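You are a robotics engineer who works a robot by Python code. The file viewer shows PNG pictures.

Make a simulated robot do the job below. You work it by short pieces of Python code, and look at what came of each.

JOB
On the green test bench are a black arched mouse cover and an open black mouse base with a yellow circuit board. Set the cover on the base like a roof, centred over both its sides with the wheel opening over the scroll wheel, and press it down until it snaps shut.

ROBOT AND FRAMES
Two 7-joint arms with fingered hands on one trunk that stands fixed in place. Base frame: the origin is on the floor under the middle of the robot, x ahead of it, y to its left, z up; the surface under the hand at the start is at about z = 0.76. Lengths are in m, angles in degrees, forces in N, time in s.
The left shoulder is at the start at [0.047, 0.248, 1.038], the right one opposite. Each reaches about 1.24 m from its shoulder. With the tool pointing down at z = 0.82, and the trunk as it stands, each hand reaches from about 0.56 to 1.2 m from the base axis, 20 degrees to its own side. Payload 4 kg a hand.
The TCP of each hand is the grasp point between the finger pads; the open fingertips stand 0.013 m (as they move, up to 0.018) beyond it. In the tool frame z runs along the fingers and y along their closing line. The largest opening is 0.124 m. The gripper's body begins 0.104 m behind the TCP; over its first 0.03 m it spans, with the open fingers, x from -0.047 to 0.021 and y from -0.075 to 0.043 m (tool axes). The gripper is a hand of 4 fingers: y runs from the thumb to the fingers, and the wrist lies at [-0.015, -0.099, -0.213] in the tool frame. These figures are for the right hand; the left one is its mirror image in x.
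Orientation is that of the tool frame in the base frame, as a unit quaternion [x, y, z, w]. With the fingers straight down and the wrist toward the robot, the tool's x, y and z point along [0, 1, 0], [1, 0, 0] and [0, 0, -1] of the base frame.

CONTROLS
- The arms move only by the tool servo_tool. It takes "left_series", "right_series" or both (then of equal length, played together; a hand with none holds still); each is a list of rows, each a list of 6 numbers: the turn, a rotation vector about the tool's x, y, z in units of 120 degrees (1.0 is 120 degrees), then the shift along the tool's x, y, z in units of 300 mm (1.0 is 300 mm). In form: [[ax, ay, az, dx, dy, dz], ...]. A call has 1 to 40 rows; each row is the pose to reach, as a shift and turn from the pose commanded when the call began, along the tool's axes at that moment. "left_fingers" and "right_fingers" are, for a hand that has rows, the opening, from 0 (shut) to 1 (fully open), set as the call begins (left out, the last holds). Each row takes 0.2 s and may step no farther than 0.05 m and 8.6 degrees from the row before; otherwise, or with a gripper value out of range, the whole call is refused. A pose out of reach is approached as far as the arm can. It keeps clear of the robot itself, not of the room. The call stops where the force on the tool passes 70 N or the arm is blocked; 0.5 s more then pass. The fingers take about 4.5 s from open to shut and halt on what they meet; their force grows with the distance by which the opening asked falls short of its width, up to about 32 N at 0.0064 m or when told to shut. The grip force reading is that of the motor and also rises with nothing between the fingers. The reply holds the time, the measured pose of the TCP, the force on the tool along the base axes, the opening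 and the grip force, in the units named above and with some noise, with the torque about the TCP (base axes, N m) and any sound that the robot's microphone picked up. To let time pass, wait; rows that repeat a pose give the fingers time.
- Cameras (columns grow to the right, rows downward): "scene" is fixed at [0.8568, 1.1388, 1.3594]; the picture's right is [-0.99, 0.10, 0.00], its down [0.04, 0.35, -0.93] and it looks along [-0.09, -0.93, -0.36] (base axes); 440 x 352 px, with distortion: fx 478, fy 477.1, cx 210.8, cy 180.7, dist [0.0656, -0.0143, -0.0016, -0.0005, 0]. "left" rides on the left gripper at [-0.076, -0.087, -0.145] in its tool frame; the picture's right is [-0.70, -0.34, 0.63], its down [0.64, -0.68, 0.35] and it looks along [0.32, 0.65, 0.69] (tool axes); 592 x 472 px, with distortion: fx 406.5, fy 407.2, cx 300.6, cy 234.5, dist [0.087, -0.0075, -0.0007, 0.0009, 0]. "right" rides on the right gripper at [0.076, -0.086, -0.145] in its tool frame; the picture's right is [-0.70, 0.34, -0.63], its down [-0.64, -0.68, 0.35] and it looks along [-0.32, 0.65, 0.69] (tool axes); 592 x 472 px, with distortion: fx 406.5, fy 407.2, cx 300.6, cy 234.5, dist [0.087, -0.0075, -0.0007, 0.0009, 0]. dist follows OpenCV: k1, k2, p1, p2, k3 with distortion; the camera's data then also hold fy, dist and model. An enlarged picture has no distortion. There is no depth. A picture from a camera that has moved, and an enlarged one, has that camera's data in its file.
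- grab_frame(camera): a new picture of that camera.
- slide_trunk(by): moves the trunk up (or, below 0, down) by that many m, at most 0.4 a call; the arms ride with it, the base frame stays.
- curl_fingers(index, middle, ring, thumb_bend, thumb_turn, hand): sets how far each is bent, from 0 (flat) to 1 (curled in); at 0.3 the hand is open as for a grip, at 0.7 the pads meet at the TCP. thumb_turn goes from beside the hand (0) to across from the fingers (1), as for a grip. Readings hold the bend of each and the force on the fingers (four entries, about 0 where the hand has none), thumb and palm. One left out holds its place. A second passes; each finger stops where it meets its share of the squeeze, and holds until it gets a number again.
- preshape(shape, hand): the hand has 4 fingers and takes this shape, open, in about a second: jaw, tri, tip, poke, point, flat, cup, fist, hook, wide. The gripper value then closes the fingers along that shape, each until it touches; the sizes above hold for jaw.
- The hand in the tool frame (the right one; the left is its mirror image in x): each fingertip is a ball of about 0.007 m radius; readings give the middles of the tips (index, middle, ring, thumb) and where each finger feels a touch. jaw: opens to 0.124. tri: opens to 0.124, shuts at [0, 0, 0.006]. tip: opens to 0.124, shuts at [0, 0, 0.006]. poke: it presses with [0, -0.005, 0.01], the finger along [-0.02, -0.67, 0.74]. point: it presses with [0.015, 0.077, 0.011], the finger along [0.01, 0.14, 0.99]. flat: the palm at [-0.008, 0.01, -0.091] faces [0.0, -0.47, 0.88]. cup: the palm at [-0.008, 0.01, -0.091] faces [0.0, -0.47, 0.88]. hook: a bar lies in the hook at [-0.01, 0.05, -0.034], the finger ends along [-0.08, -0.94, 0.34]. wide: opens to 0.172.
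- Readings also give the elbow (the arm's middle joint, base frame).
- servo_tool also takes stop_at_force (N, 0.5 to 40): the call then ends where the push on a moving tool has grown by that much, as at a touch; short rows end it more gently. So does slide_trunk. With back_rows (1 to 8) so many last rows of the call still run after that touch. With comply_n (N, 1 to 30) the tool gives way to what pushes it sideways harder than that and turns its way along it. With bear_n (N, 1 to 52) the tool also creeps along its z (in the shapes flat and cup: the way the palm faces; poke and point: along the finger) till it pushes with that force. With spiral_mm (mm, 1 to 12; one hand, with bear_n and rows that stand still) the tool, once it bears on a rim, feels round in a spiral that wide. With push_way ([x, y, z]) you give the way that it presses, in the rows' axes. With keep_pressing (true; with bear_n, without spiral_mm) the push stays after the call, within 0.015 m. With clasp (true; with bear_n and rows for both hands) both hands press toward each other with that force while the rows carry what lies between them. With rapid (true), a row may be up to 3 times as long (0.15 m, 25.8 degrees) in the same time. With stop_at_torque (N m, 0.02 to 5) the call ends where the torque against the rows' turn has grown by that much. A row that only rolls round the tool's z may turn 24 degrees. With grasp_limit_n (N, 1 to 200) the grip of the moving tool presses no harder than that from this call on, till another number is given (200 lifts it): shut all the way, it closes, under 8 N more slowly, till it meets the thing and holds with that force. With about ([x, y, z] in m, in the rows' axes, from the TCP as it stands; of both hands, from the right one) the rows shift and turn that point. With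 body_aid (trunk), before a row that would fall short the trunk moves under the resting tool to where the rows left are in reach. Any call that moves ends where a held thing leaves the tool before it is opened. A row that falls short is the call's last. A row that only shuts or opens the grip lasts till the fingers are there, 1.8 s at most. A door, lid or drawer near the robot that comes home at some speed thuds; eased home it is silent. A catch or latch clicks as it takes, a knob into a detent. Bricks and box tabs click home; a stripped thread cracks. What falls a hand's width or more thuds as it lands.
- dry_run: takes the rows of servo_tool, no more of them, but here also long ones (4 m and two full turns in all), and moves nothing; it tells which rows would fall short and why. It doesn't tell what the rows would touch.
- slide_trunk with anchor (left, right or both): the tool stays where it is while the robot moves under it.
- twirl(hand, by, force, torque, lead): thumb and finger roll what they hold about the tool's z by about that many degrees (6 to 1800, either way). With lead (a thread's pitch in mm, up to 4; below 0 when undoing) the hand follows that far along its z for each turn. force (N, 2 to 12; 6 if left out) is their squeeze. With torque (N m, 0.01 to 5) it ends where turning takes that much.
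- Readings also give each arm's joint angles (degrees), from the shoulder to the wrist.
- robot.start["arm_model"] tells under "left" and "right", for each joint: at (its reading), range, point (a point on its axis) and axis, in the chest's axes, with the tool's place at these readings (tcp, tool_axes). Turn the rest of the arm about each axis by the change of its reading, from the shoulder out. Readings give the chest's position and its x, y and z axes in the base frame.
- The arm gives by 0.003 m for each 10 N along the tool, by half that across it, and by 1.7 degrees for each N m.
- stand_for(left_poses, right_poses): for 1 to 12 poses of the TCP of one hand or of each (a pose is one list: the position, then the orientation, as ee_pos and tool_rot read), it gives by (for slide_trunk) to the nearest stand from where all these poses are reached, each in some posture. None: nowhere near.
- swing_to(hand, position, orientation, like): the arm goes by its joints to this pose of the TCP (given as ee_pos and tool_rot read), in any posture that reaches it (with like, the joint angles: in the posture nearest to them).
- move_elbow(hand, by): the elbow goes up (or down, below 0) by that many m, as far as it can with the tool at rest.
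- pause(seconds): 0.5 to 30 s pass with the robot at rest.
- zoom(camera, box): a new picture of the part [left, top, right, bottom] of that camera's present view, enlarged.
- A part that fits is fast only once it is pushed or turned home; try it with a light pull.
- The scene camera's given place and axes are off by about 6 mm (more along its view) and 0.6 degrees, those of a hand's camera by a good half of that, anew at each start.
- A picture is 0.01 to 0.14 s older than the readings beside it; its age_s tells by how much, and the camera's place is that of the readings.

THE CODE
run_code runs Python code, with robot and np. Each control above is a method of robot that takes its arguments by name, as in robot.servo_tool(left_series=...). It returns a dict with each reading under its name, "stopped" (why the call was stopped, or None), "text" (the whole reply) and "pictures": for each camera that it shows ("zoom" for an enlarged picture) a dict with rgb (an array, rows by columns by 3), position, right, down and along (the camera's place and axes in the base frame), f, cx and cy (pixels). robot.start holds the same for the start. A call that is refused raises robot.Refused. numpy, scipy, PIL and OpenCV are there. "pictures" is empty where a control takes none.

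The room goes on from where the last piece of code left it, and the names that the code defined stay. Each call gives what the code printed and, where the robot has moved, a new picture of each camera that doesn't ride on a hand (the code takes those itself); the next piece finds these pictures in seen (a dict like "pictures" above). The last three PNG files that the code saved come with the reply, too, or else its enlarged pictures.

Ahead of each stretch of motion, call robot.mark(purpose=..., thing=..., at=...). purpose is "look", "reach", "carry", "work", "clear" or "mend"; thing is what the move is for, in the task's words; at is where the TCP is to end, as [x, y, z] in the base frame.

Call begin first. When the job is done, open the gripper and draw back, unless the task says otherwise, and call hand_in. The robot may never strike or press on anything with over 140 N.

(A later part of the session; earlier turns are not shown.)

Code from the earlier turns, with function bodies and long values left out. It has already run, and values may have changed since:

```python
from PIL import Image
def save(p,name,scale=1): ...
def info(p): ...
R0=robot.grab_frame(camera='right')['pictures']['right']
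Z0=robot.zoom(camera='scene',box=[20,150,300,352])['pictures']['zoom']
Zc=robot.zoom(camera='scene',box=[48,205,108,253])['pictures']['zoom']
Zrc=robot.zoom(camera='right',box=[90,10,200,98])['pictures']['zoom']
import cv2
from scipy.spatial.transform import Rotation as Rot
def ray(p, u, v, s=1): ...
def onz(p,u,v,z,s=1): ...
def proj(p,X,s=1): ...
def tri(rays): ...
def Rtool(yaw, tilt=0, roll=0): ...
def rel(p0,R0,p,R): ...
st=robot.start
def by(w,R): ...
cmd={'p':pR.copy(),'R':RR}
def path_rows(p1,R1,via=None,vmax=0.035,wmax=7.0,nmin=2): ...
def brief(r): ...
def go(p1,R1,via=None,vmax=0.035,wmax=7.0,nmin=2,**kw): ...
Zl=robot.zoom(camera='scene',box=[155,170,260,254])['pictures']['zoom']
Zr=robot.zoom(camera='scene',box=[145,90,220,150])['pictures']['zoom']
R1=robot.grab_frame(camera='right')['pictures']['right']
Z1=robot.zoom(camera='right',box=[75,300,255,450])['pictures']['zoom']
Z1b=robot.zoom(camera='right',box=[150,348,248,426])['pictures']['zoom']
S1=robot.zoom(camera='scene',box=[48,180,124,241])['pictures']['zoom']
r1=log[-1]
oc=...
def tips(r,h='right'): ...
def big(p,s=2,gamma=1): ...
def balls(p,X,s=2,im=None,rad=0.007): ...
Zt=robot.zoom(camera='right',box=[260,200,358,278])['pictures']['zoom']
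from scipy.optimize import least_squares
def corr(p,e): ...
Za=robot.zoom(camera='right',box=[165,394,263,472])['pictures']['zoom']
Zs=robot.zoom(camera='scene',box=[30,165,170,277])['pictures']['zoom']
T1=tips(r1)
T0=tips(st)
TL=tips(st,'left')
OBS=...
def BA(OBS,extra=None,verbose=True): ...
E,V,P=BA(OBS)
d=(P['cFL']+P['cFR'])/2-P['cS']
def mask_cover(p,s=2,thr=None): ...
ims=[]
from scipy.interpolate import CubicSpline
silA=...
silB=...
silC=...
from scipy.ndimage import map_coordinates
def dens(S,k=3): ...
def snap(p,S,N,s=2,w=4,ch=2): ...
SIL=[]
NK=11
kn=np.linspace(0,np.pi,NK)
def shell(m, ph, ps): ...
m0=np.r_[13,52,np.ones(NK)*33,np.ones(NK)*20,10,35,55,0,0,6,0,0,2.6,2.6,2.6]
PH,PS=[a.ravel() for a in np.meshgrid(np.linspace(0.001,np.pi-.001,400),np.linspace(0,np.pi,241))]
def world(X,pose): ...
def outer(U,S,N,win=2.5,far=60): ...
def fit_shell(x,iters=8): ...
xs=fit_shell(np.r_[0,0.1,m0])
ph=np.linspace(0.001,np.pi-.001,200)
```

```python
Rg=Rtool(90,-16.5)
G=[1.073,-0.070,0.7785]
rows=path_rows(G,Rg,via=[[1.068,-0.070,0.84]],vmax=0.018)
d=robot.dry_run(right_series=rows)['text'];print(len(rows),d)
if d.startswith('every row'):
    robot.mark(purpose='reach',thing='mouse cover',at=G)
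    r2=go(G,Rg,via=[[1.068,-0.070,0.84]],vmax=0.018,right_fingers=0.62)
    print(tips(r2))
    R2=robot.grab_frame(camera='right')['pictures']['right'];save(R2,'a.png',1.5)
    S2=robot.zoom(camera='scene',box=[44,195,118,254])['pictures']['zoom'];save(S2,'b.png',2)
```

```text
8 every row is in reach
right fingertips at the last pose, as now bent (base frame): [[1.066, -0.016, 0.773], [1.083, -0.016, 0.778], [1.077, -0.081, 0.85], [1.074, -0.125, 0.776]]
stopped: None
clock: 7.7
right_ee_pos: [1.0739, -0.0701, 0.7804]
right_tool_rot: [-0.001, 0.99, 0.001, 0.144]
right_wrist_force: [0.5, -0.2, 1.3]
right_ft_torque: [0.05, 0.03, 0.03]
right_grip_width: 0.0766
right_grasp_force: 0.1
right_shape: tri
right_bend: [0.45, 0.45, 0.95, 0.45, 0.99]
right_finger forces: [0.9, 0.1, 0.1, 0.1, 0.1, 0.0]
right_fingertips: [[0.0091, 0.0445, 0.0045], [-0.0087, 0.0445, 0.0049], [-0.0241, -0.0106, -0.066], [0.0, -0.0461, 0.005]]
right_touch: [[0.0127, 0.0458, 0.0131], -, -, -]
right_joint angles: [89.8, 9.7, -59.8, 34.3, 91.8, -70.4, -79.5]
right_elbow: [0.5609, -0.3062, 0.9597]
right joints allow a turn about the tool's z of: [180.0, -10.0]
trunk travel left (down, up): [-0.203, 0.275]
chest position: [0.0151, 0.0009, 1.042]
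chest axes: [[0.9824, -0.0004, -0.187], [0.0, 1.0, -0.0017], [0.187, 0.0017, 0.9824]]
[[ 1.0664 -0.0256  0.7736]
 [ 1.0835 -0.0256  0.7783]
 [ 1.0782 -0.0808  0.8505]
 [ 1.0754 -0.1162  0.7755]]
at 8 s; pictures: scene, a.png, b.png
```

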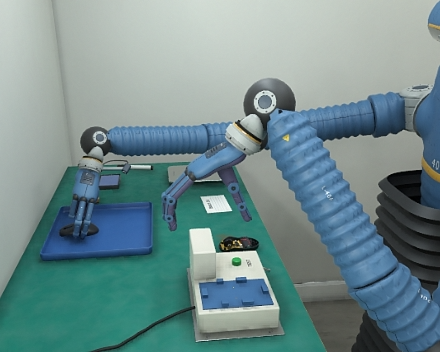

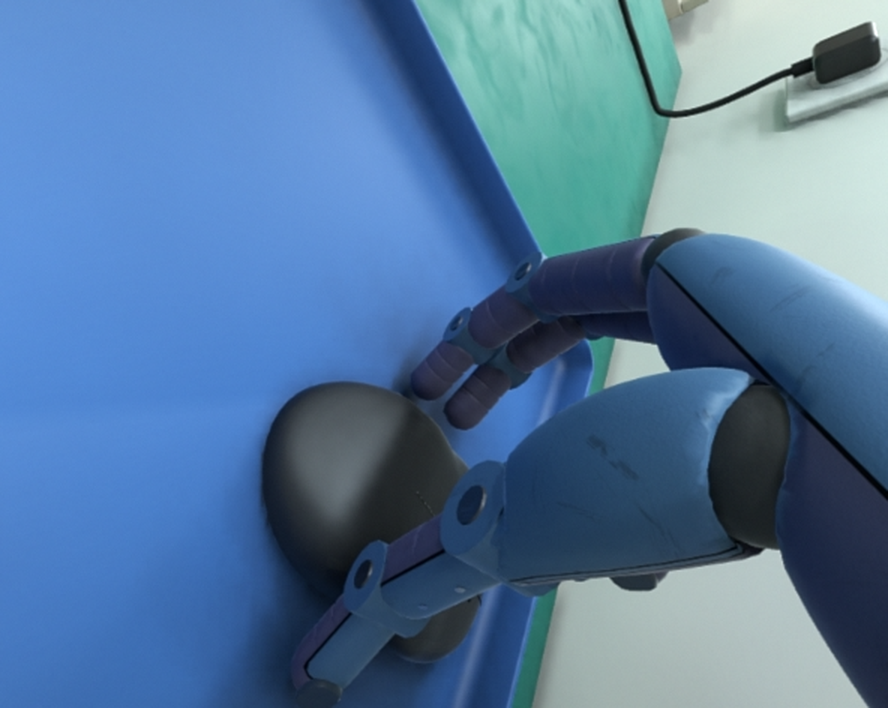

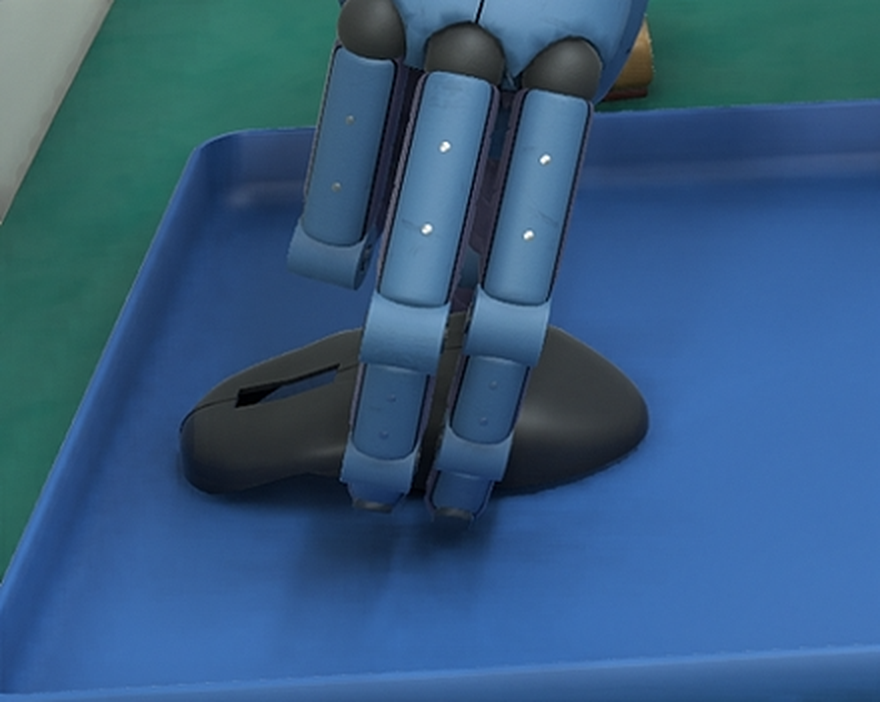

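```python
BOXC=[130,245,380,445];BOXS=[245,315,365,411]
Z2=robot.zoom(camera='right',box=BOXC)['pictures']['zoom']
Z2b=robot.zoom(camera='right',box=BOXS)['pictures']['zoom']
def draw_pts(im,q,X,s,col=(255,255,0),r=3):
    for u in proj(q,X,s): cv2.circle(im,tuple(np.round(u*8).astype(int)),r*8,col,1,cv2.LINE_AA,3)
def draw_line(im,q,X,s,col=(255,255,0)):
    cv2.polylines(im,[np.round(proj(q,X,s)*8).astype(np.int32)],False,col,1,cv2.LINE_AA,3)
for p,nm in ((Z2,'a'),(Z2b,'b')):
    q=corr(p,E['r']);im=big(p,2,.55)
    if nm=='a':
        for ps in (0,np.pi): draw_line(im,q,world(shell(xs[2:],ph,0*ph+ps),xs[:2]),2)
    draw_pts(im,q,[P[k] for k in P if k[0]=='c' and k!='card1'],2,r=10)
    Image.fromarray(im).save(nm+'.png')
print({k:proj(corr(Z2b,E['r']),P[k],2) for k in P})
```

```text
{'cFL': array([[761.8368, 654.9561]]), 'cFR': array([[703.3509, 832.4976]]), 'cRL': array([[635.5525, 407.6245]]), 'cRR': array([[568.1703, 591.2008]]), 'cS': array([[356.7757, 109.4638]]), 'card1': array([[9644.4922, 1190.4103]]), 'ink': array([[ 10905.0378, -14535.0982]])}
at 8 s; pictures: a.png, b.png
```

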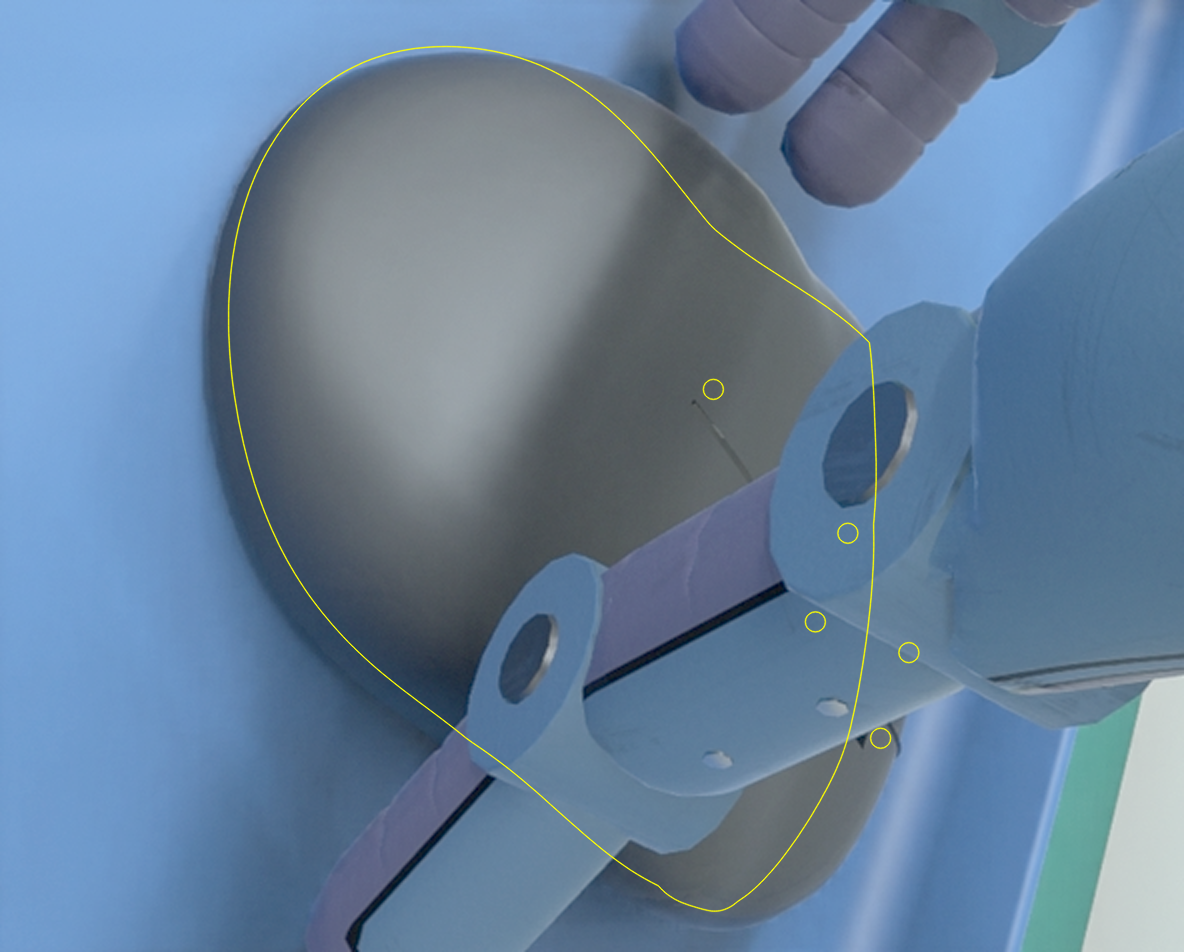

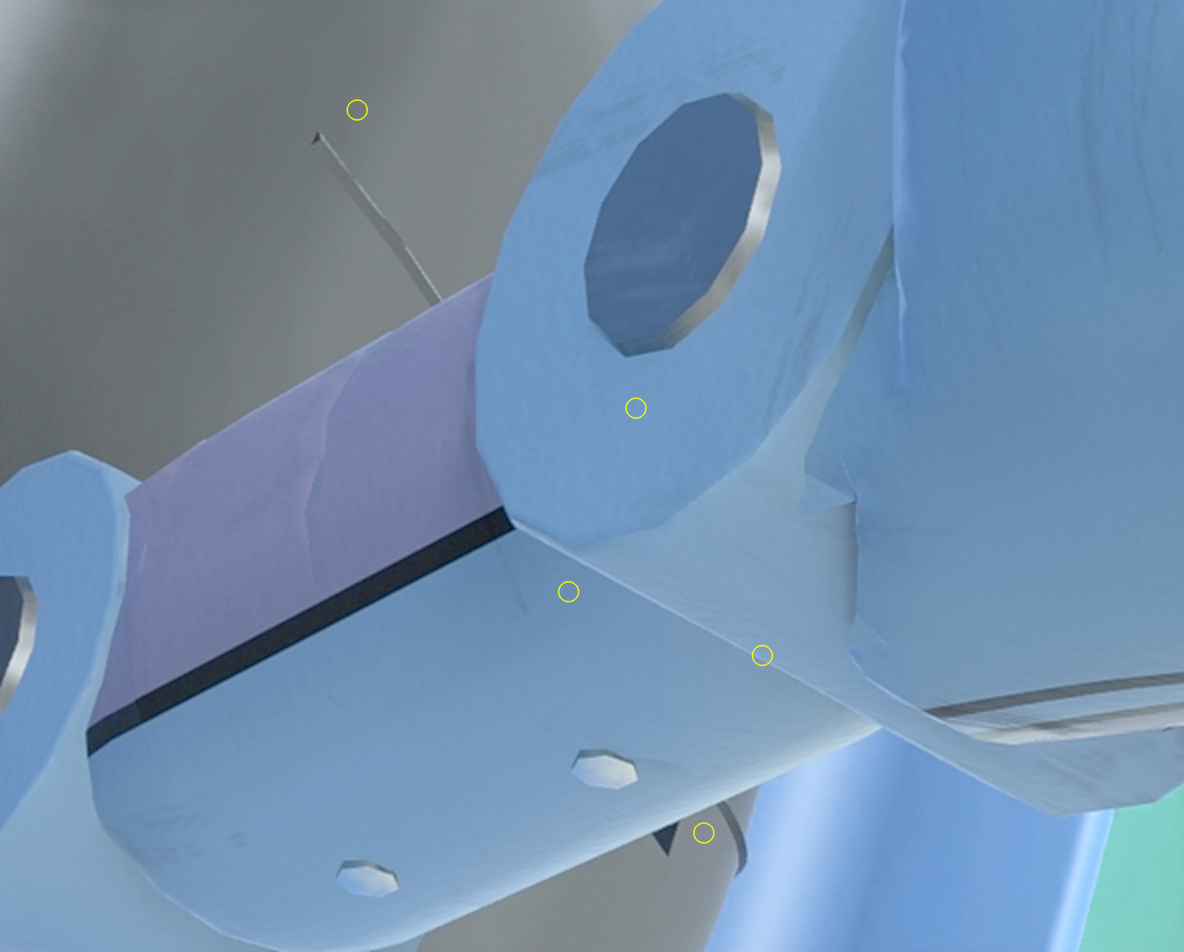

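```python
T2=tips(r2)
OBS+=[(Z2b,'r',2,2,(316,138),'cS',.0001),(Z2b,'r',2,2,(668,857),'cFR',.0001),(Z2,'r',None,2,(734,55),T2[0],.0006),(Z2,'r',None,2,(843,150),T2[1],.0006)]
E,V,P=BA(OBS);print(V)
Image.fromarray(balls(corr(S2,E['s']),T2)).save('a.png')
Image.fromarray(balls(corr(S1,E['s']),T1)).save('b.png')
Image.fromarray(balls(corr(Z2,E['r']),T2)).save('c.png')
for r_,p in ((st,R0),(r1,R1),(r2,R2)):
    Rq=Rot.from_quat(r_['right_tool_rot']);print(r_['right_tool_rot'],Rq.inv().apply(p['position']-np.array(r_['right_ee_pos'])),Rq.inv().apply(p['along']),Rq.inv().apply(p['right']))
```

```text
cost 28.35144308396834 n 49
{'s': array([ 0.0006,  0.0127,  0.008 , -0.0023, -0.0016, -0.0023]), 'r': array([-0.0037, -0.002 ,  0.0046,  0.0035, -0.0045, -0.0012])} [0.0013 0.0011 0.0013 0.0014 0.0015 0.0022 0.002  0.0024 0.0018 0.0006
 0.0005 0.0008]
cFL [ 1.1218 -0.0657  0.7765] [0.0005 0.0004 0.0005]
cFR [ 1.122  -0.0756  0.7763] [0.0005 0.0004 0.0005]
cRL [ 1.0986 -0.0657  0.782 ] [0.0005 0.0004 0.0005]
cRR [ 1.0989 -0.0755  0.7818] [0.0005 0.0004 0.0005]
cS [ 1.0682 -0.0704  0.7868] [0.0004 0.0004 0.0005]
card1 [ 0.7301 -0.2797  0.7632] [0.0006 0.001  0.0011]
ink [ 0.9988 -0.3883  0.7766] [0.0011 0.0016 0.0014]
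big 33 r None [ 1.0664 -0.0256  0.7736] [ 2.4825 -0.9676]
big 34 r None [ 1.0835 -0.0256  0.7783] [2.855  0.0182]
{0: array([-0.    ,  0.0005,  0.0001,  0.0001,  0.    ,  0.    ]), 1: array([-0.0004, -0.0009,  0.0002, -0.0002,  0.0001, -0.0001]), 2: array([ 0.0005,  0.0005, -0.0001,  0.0002, -0.0002,  0.0001]), None: array([0., 0., 0., 0., 0., 0.])}
[0.707, 0.707, 0.0, -0.001] [ 0.076  -0.087  -0.1471] [-0.3169  0.6499  0.6908] [-0.6958  0.3356 -0.6351]
[0.0, 0.985, -0.003, 0.174] [ 0.0763 -0.0859 -0.1462] [-0.318   0.6493  0.6909] [-0.6949  0.3362 -0.6357]
[-0.001, 0.99, 0.001, 0.144] [ 0.0772 -0.0867 -0.1458] [-0.3153  0.6479  0.6934] [-0.6969  0.3378 -0.6326]
at 8 s; pictures: a.png, b.png, c.png
```

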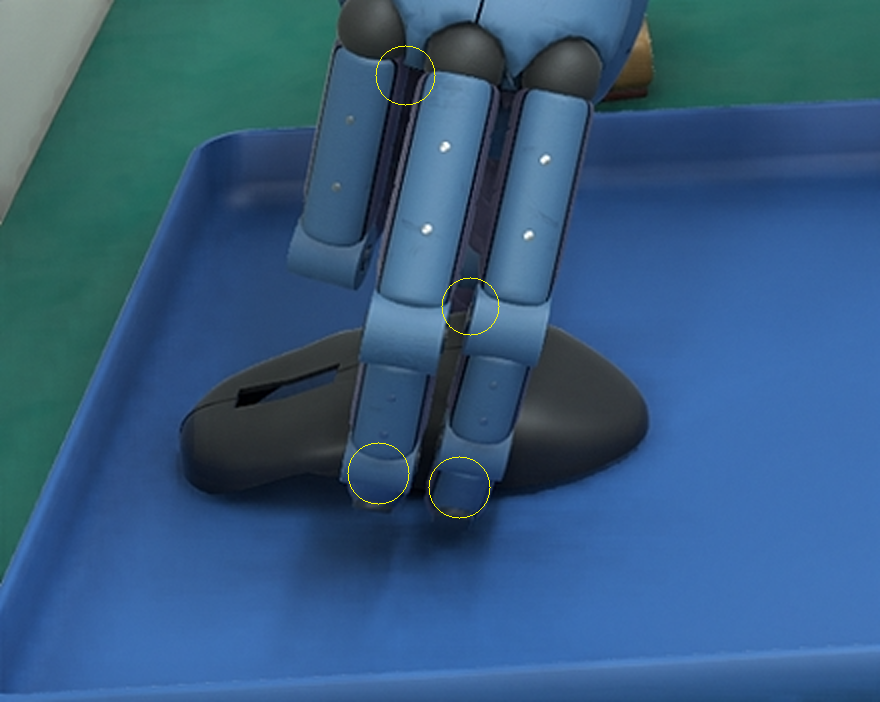

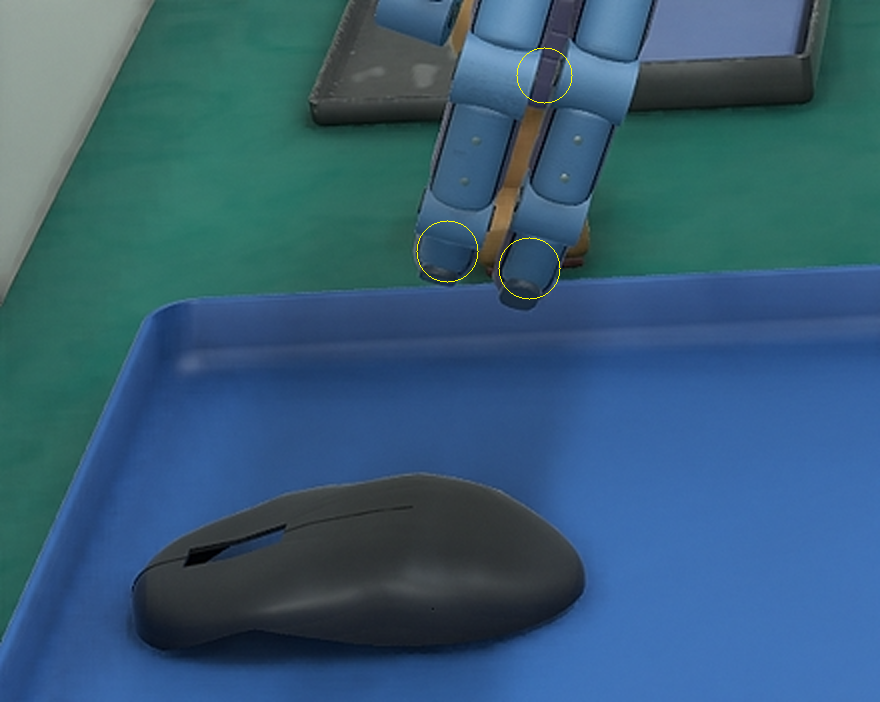

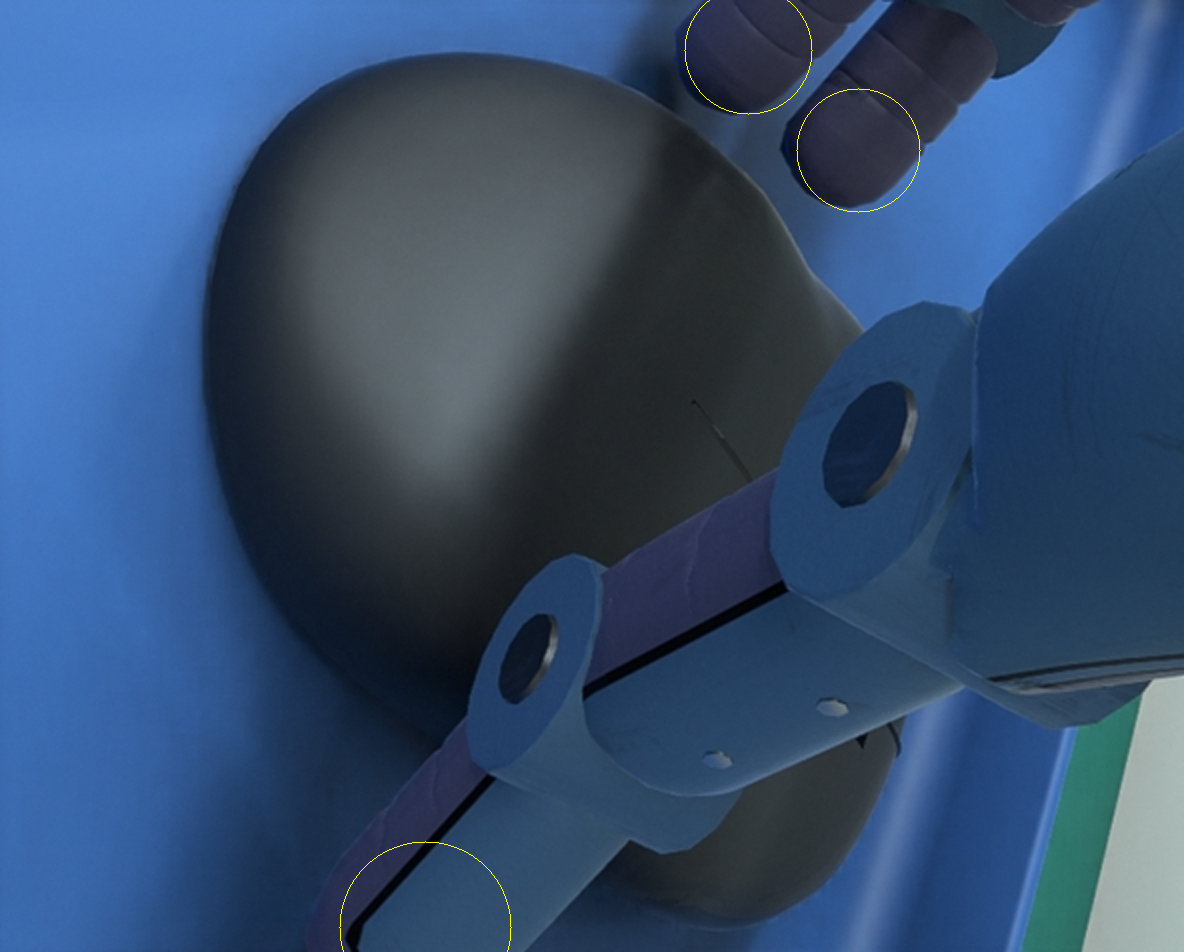

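```python
G2=[1.073,-0.070,0.7795]
robot.mark(purpose='reach',thing='mouse cover',at=G2)
r3=go(G2,Rg,nmin=4,right_fingers=0.0,grasp_limit_n=15)
print(tips(r3))
Z3=robot.zoom(camera='right',box=BOXC)['pictures']['zoom']
Z3b=robot.zoom(camera='right',box=BOXS)['pictures']['zoom']
S3=robot.zoom(camera='scene',box=[44,195,118,254])['pictures']['zoom']
Image.fromarray(big(Z3,2,.6)).save('a.png');save(S3,'b.png',2);print(info(Z3),info(Z2))
```

```text
stopped: None
clock: 10.6
right_ee_pos: [1.0732, -0.0699, 0.78]
right_tool_rot: [-0.001, 0.99, 0.0, 0.144]
right_wrist_force: [1.0, -0.4, 0.9]
right_ft_torque: [-0.01, -0.01, -0.01]
right_grip_width: 0.059
right_grasp_force: 15.4
right_shape: tri
right_bend: [0.51, 0.52, 1.0, 0.5, 1.0]
right_finger forces: [6.7, 6.2, 0.0, 0.1, 12.3, 0.0]
right_fingertips: [[0.0075, 0.0358, 0.0054], [-0.008, 0.0349, 0.0056], [-0.0243, -0.0061, -0.0794], [-0.0001, -0.0354, 0.0067]]
right_touch: [[0.0079, 0.0314, 0.0043], [-0.009, 0.0296, 0.006], -, [0.0027, -0.0258, -0.0007]]
right_joint angles: [89.7, 10.0, -59.9, 34.8, 91.7, -70.4, -79.1]
right_elbow: [0.5585, -0.3069, 0.9611]
right joints allow a turn about the tool's z of: [180.0, -10.0]
trunk travel left (down, up): [-0.203, 0.275]
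chest position: [0.0152, 0.001, 1.042]
chest axes: [[0.9823, -0.0004, -0.1871], [0.0, 1.0, -0.0018], [0.1871, 0.0017, 0.9823]]
[[ 1.0675 -0.0341  0.7727]
 [ 1.0824 -0.035   0.7769]
 [ 1.0739 -0.076   0.863 ]
 [ 1.0753 -0.1053  0.7736]]
{'position': array([ 0.9567, -0.1575,  0.8996]), 'right': array([0.4868, 0.3368, 0.806 ]), 'down': array([ 0.7172, -0.6808, -0.1487]), 'along': array([ 0.4987,  0.6504, -0.573 ]), 'f': 972.5, 'cx': 402.6, 'cy': -20.6, 'age_s': 0.092} {'position': array([ 0.9586, -0.1573,  0.898 ]), 'right': array([0.487 , 0.3375, 0.8055]), 'down': array([ 0.7173, -0.6809, -0.1483]), 'along': array([ 0.4983,  0.65  , -0.5737]), 'f': 972.5, 'cx': 402.6, 'cy': -20.6, 'age_s': 0.1}
at 11 s; pictures: scene, a.png, b.png
```

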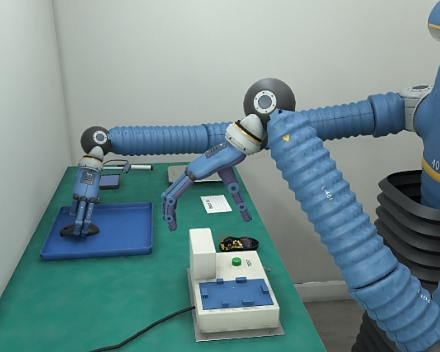

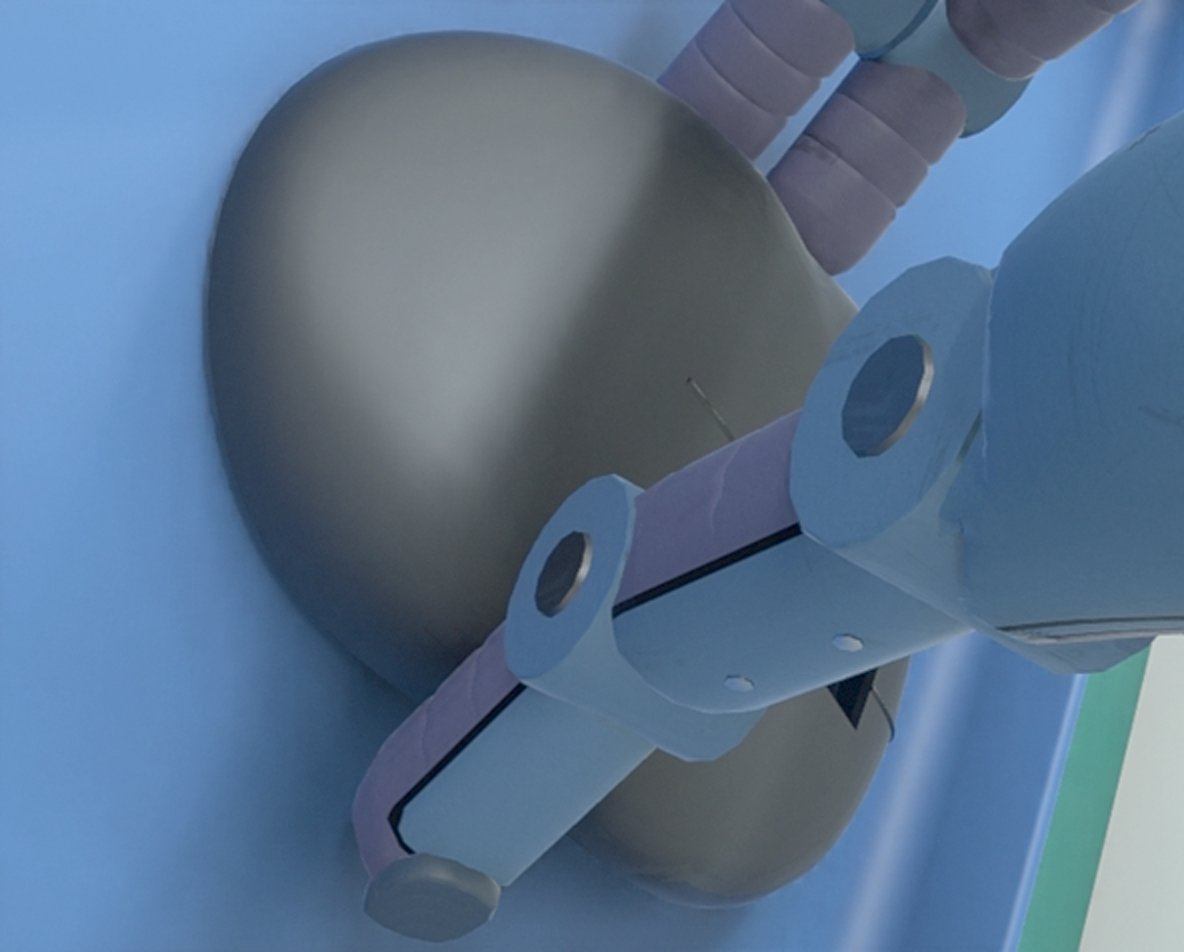

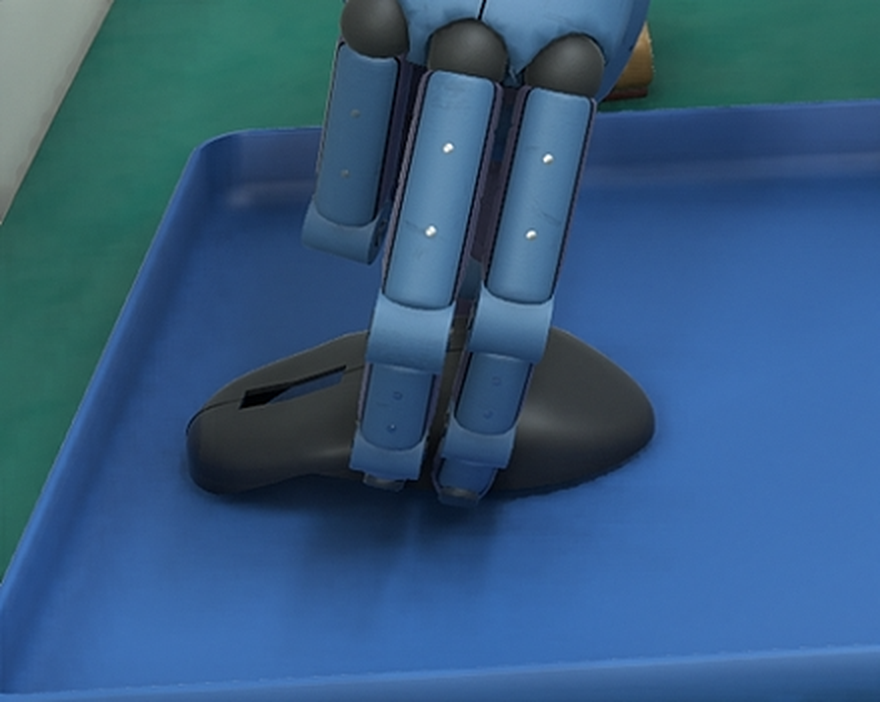

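```python
Zb=robot.zoom(camera='scene',box=[210,220,270,268])['pictures']['zoom']
qb=corr(Zb,E['s'])
Image.fromarray(cv2.resize(big(Zb,1,.55)[105:250,55:370],None,fx=5,fy=5,interpolation=cv2.INTER_CUBIC)).save('a.png')
for z in (0.776,0.780,0.784):
    a=onz(qb,285,239,z,2);b=onz(qb,355,405,z,2);c=onz(qb,181,309,z-.004,2);d=onz(qb,221,396,z-.004,2)
    print(z,(a+b)/2,b-a,np.degrees(np.arctan2(-(b-a)[0],(b-a)[1])),(c+d)/2,d-c,np.degrees(np.arctan2(-(d-c)[0],(d-c)[1])))
q0=corr(Z0,E['s'])
print('plate',onz(q0,550,637,.763,2),onz(q0,830,614,.763,2),onz(q0,523,406,.763,2))
print('body bottom',onz(q0,560,610,.765,2),onz(q0,812,592,.765,2))
for z in (0.80,0.81,0.82): print('body top',z,onz(q0,558,548,z,2),onz(q0,815,532,z,2),onz(q0,742,351,z,2))
for z in (0.87,0.88,0.89): print('tower top',z,onz(q0,531,282,z,2),onz(q0,597,279,z,2),onz(q0,613,352,z,2))
print(onz(q0,613,437,.81,2))
```

```text
0.776 [0.6816 0.0595 0.776 ] [-0.0027  0.0623  0.    ] 2.457525337105901 [0.7029 0.0613 0.772 ] [-0.0025  0.0324  0.    ] 4.450230666789065
0.78 [0.6828 0.0669 0.78  ] [-0.0027  0.0618  0.    ] 2.457525337105908 [0.704  0.0686 0.776 ] [-0.0025  0.0322  0.    ] 4.45023066678901
0.784 [0.684  0.0743 0.784 ] [-0.0026  0.0614  0.    ] 2.457525337105907 [0.705  0.0759 0.78  ] [-0.0025  0.032   0.    ] 4.4502306667890466
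plate [0.8053 0.4123 0.763 ] [0.6359 0.4117 0.763 ] [0.8033 0.1516 0.763 ]
body bottom [0.7974 0.3911 0.765 ] [0.6423 0.3927 0.765 ]
body top 0.8 [0.797  0.3778 0.8   ] [0.6391 0.3807 0.8   ] [0.6377 0.154  0.8   ]
body top 0.81 [0.7981 0.3914 0.81  ] [0.643  0.3942 0.81  ] [0.6417 0.1715 0.81  ]
body top 0.82 [0.7992 0.4049 0.82  ] [0.6469 0.4077 0.82  ] [0.6456 0.1891 0.82  ]
tower top 0.87 [0.7958 0.1593 0.87  ] [0.748  0.1603 0.87  ] [0.7498 0.268  0.87  ]
tower top 0.88 [0.7971 0.1793 0.88  ] [0.7503 0.1802 0.88  ] [0.7521 0.2857 0.88  ]
tower top 0.89 [0.7984 0.1992 0.89  ] [0.7526 0.2001 0.89  ] [0.7543 0.3034 0.89  ]
[0.7508 0.2756 0.81  ]
at 11 s; pictures: a.png
```

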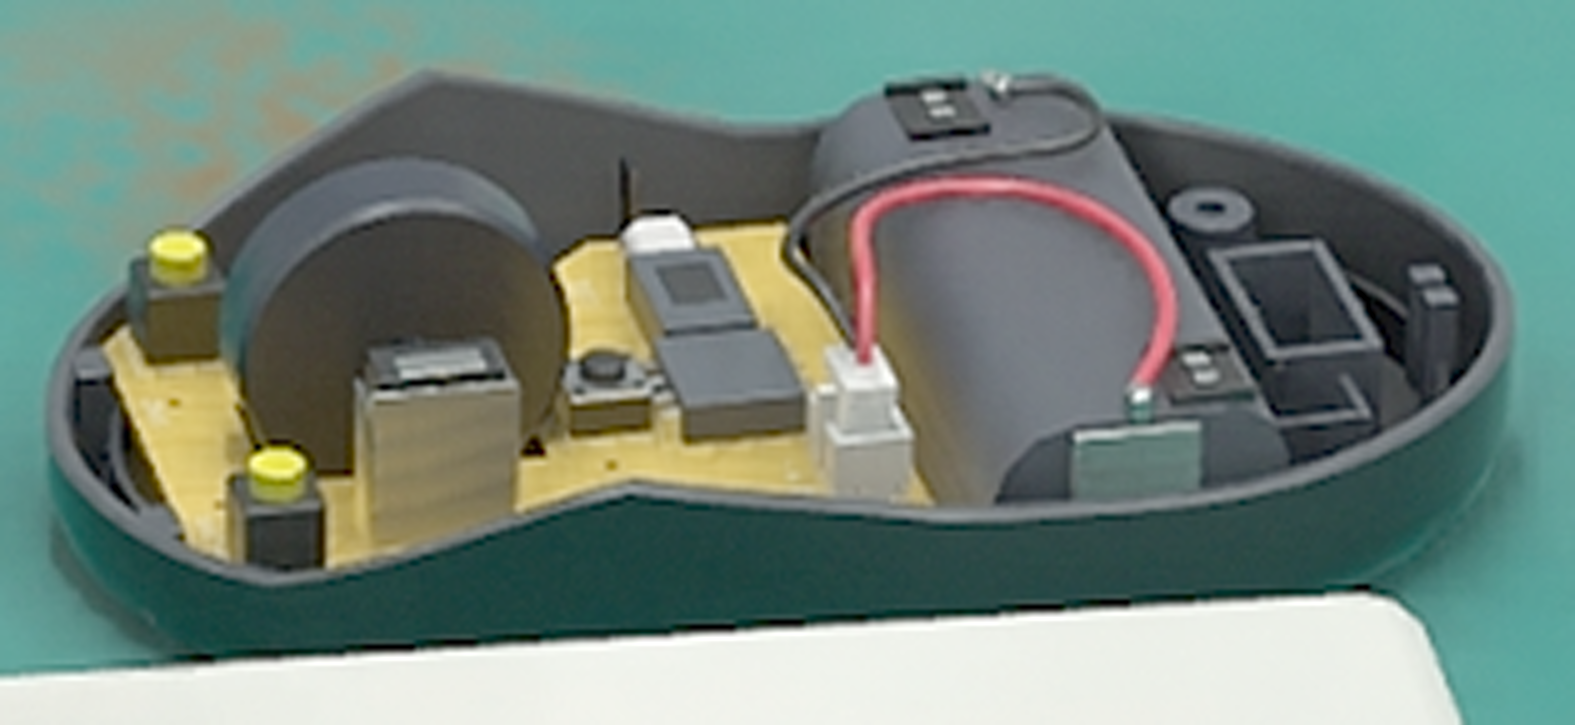

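```python
Rb=Rtool(93,-16.5)
H2=[0.69,0.065,0.862];via=[[1.06,-0.07,0.90],[0.84,0.03,0.885]]
rows=path_rows(H2,Rb,via=via)
d=robot.dry_run(right_series=rows+[rel(cmd['p'],cmd['R'],[0.657,0.066,0.785],Rb)])['text'];print(len(rows),d)
if d.startswith('every row'):
    robot.mark(purpose='carry',thing='mouse cover',at=[0.657,0.066,0.787])
    r4=go(H2,Rb,via=via)
    R4=robot.grab_frame(camera='right')['pictures']['right'];save(R4,'a.png',1.5)
    S4=robot.zoom(camera='scene',box=[185,180,285,260])['pictures']['zoom'];save(S4,'b.png',2)
```

```text
20 every row is in reach
right fingertips at the last pose, as now bent (base frame): [[0.649, 0.102, 0.779], [0.665, 0.101, 0.783], [0.658, 0.06, 0.868], [0.661, 0.03, 0.779]]
stopped: stopped in row 17 (right hand): the held thing left the tool; the commanded pose is now the measured one
clock: 14.3
right_ee_pos: [0.7462, 0.0506, 0.8693]
right_tool_rot: [-0.021, 0.989, 0.0, 0.143]
right_wrist_force: [0.5, -0.6, 0.9]
right_ft_torque: [0.03, 0.01, 0.02]
right_grip_width: 0.0266
right_grasp_force: 0.0
right_shape: tri
right_bend: [0.6, 0.61, 0.95, 0.62, 1.0]
right_finger forces: [0.0, 0.1, 0.0, 0.1, 0.0, 0.0]
right_fingertips: [[0.0077, 0.0223, 0.0045], [-0.0087, 0.0212, 0.0039], [-0.0242, -0.0111, -0.0676], [-0.0003, -0.0187, 0.0064]]
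right_joint angles: [84.5, 28.0, -64.3, 102.9, 80.8, -70.5, -28.3]
right_elbow: [0.5053, -0.4644, 0.9259]
right joints allow a turn about the tool's z of: [180.0, -160.0]
trunk travel left (down, up): [-0.204, 0.274]
chest position: [0.0133, 0.0003, 1.0441]
chest axes: [[0.9827, -0.0003, -0.1852], [0.0, 1.0, -0.0014], [0.1852, 0.0014, 0.9827]]
stopped in row 17 (right hand): the held thing left the tool; the commanded pose is now the measured one
at 15 s; pictures: scene, a.png, b.png
```

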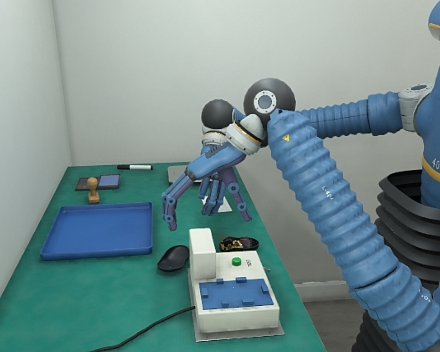

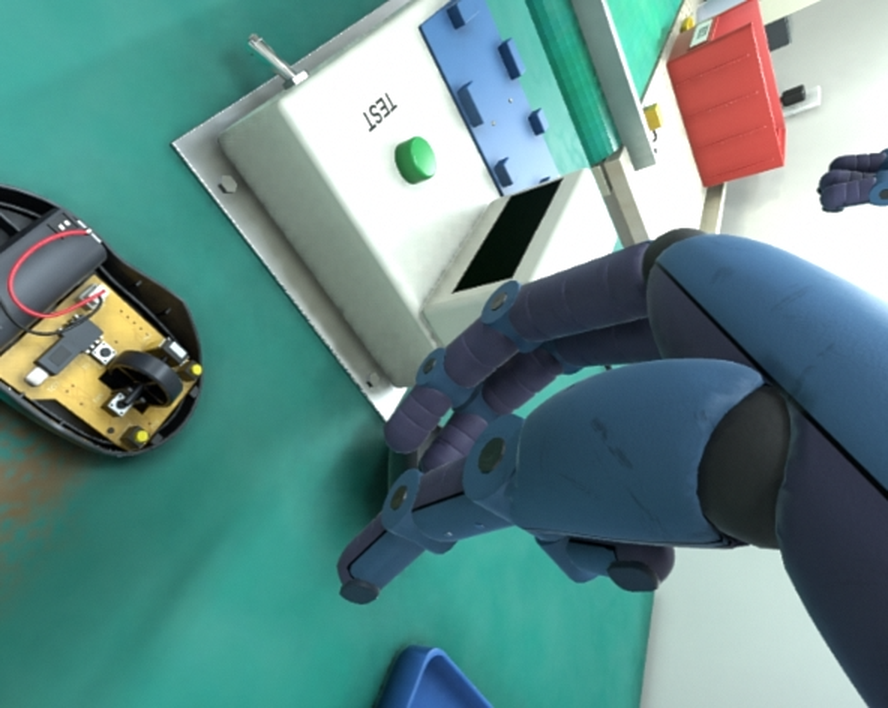

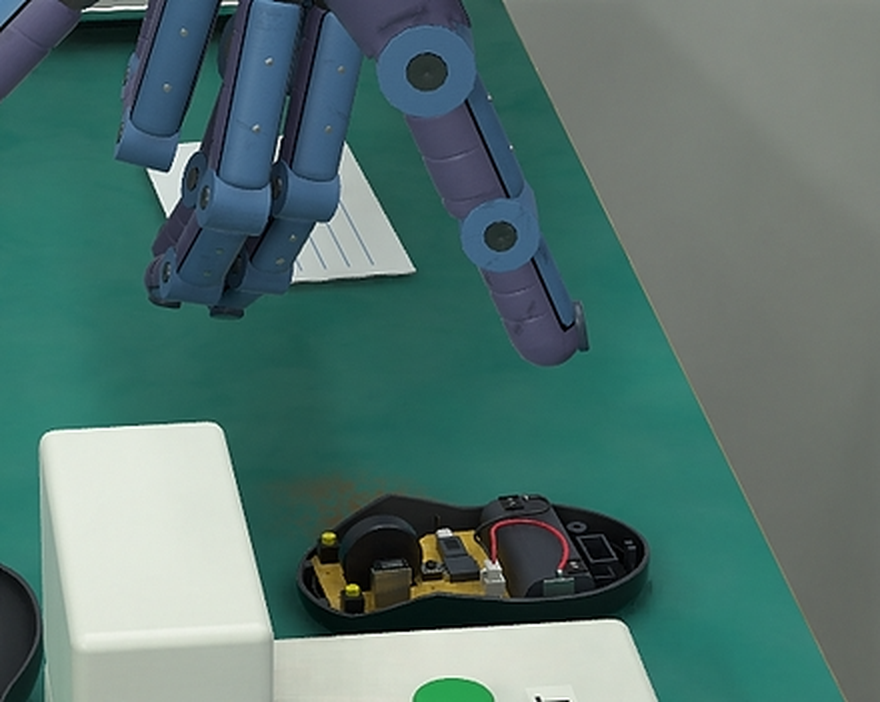

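```python
Zd=robot.zoom(camera='scene',box=[142,234,202,282])['pictures']['zoom']
Image.fromarray(big(Zd,3,.6)).save('a.png')
Zd2=robot.zoom(camera='right',box=[200,250,380,394])['pictures']['zoom']
Image.fromarray(big(Zd2,1.5,.6)).save('b.png')
Zb4=robot.zoom(camera='right',box=[0,115,250,315])['pictures']['zoom']
Image.fromarray(big(Zb4,2.5,.6)).save('c.png')
```

```text
at 15 s; pictures: a.png, b.png, c.png
```

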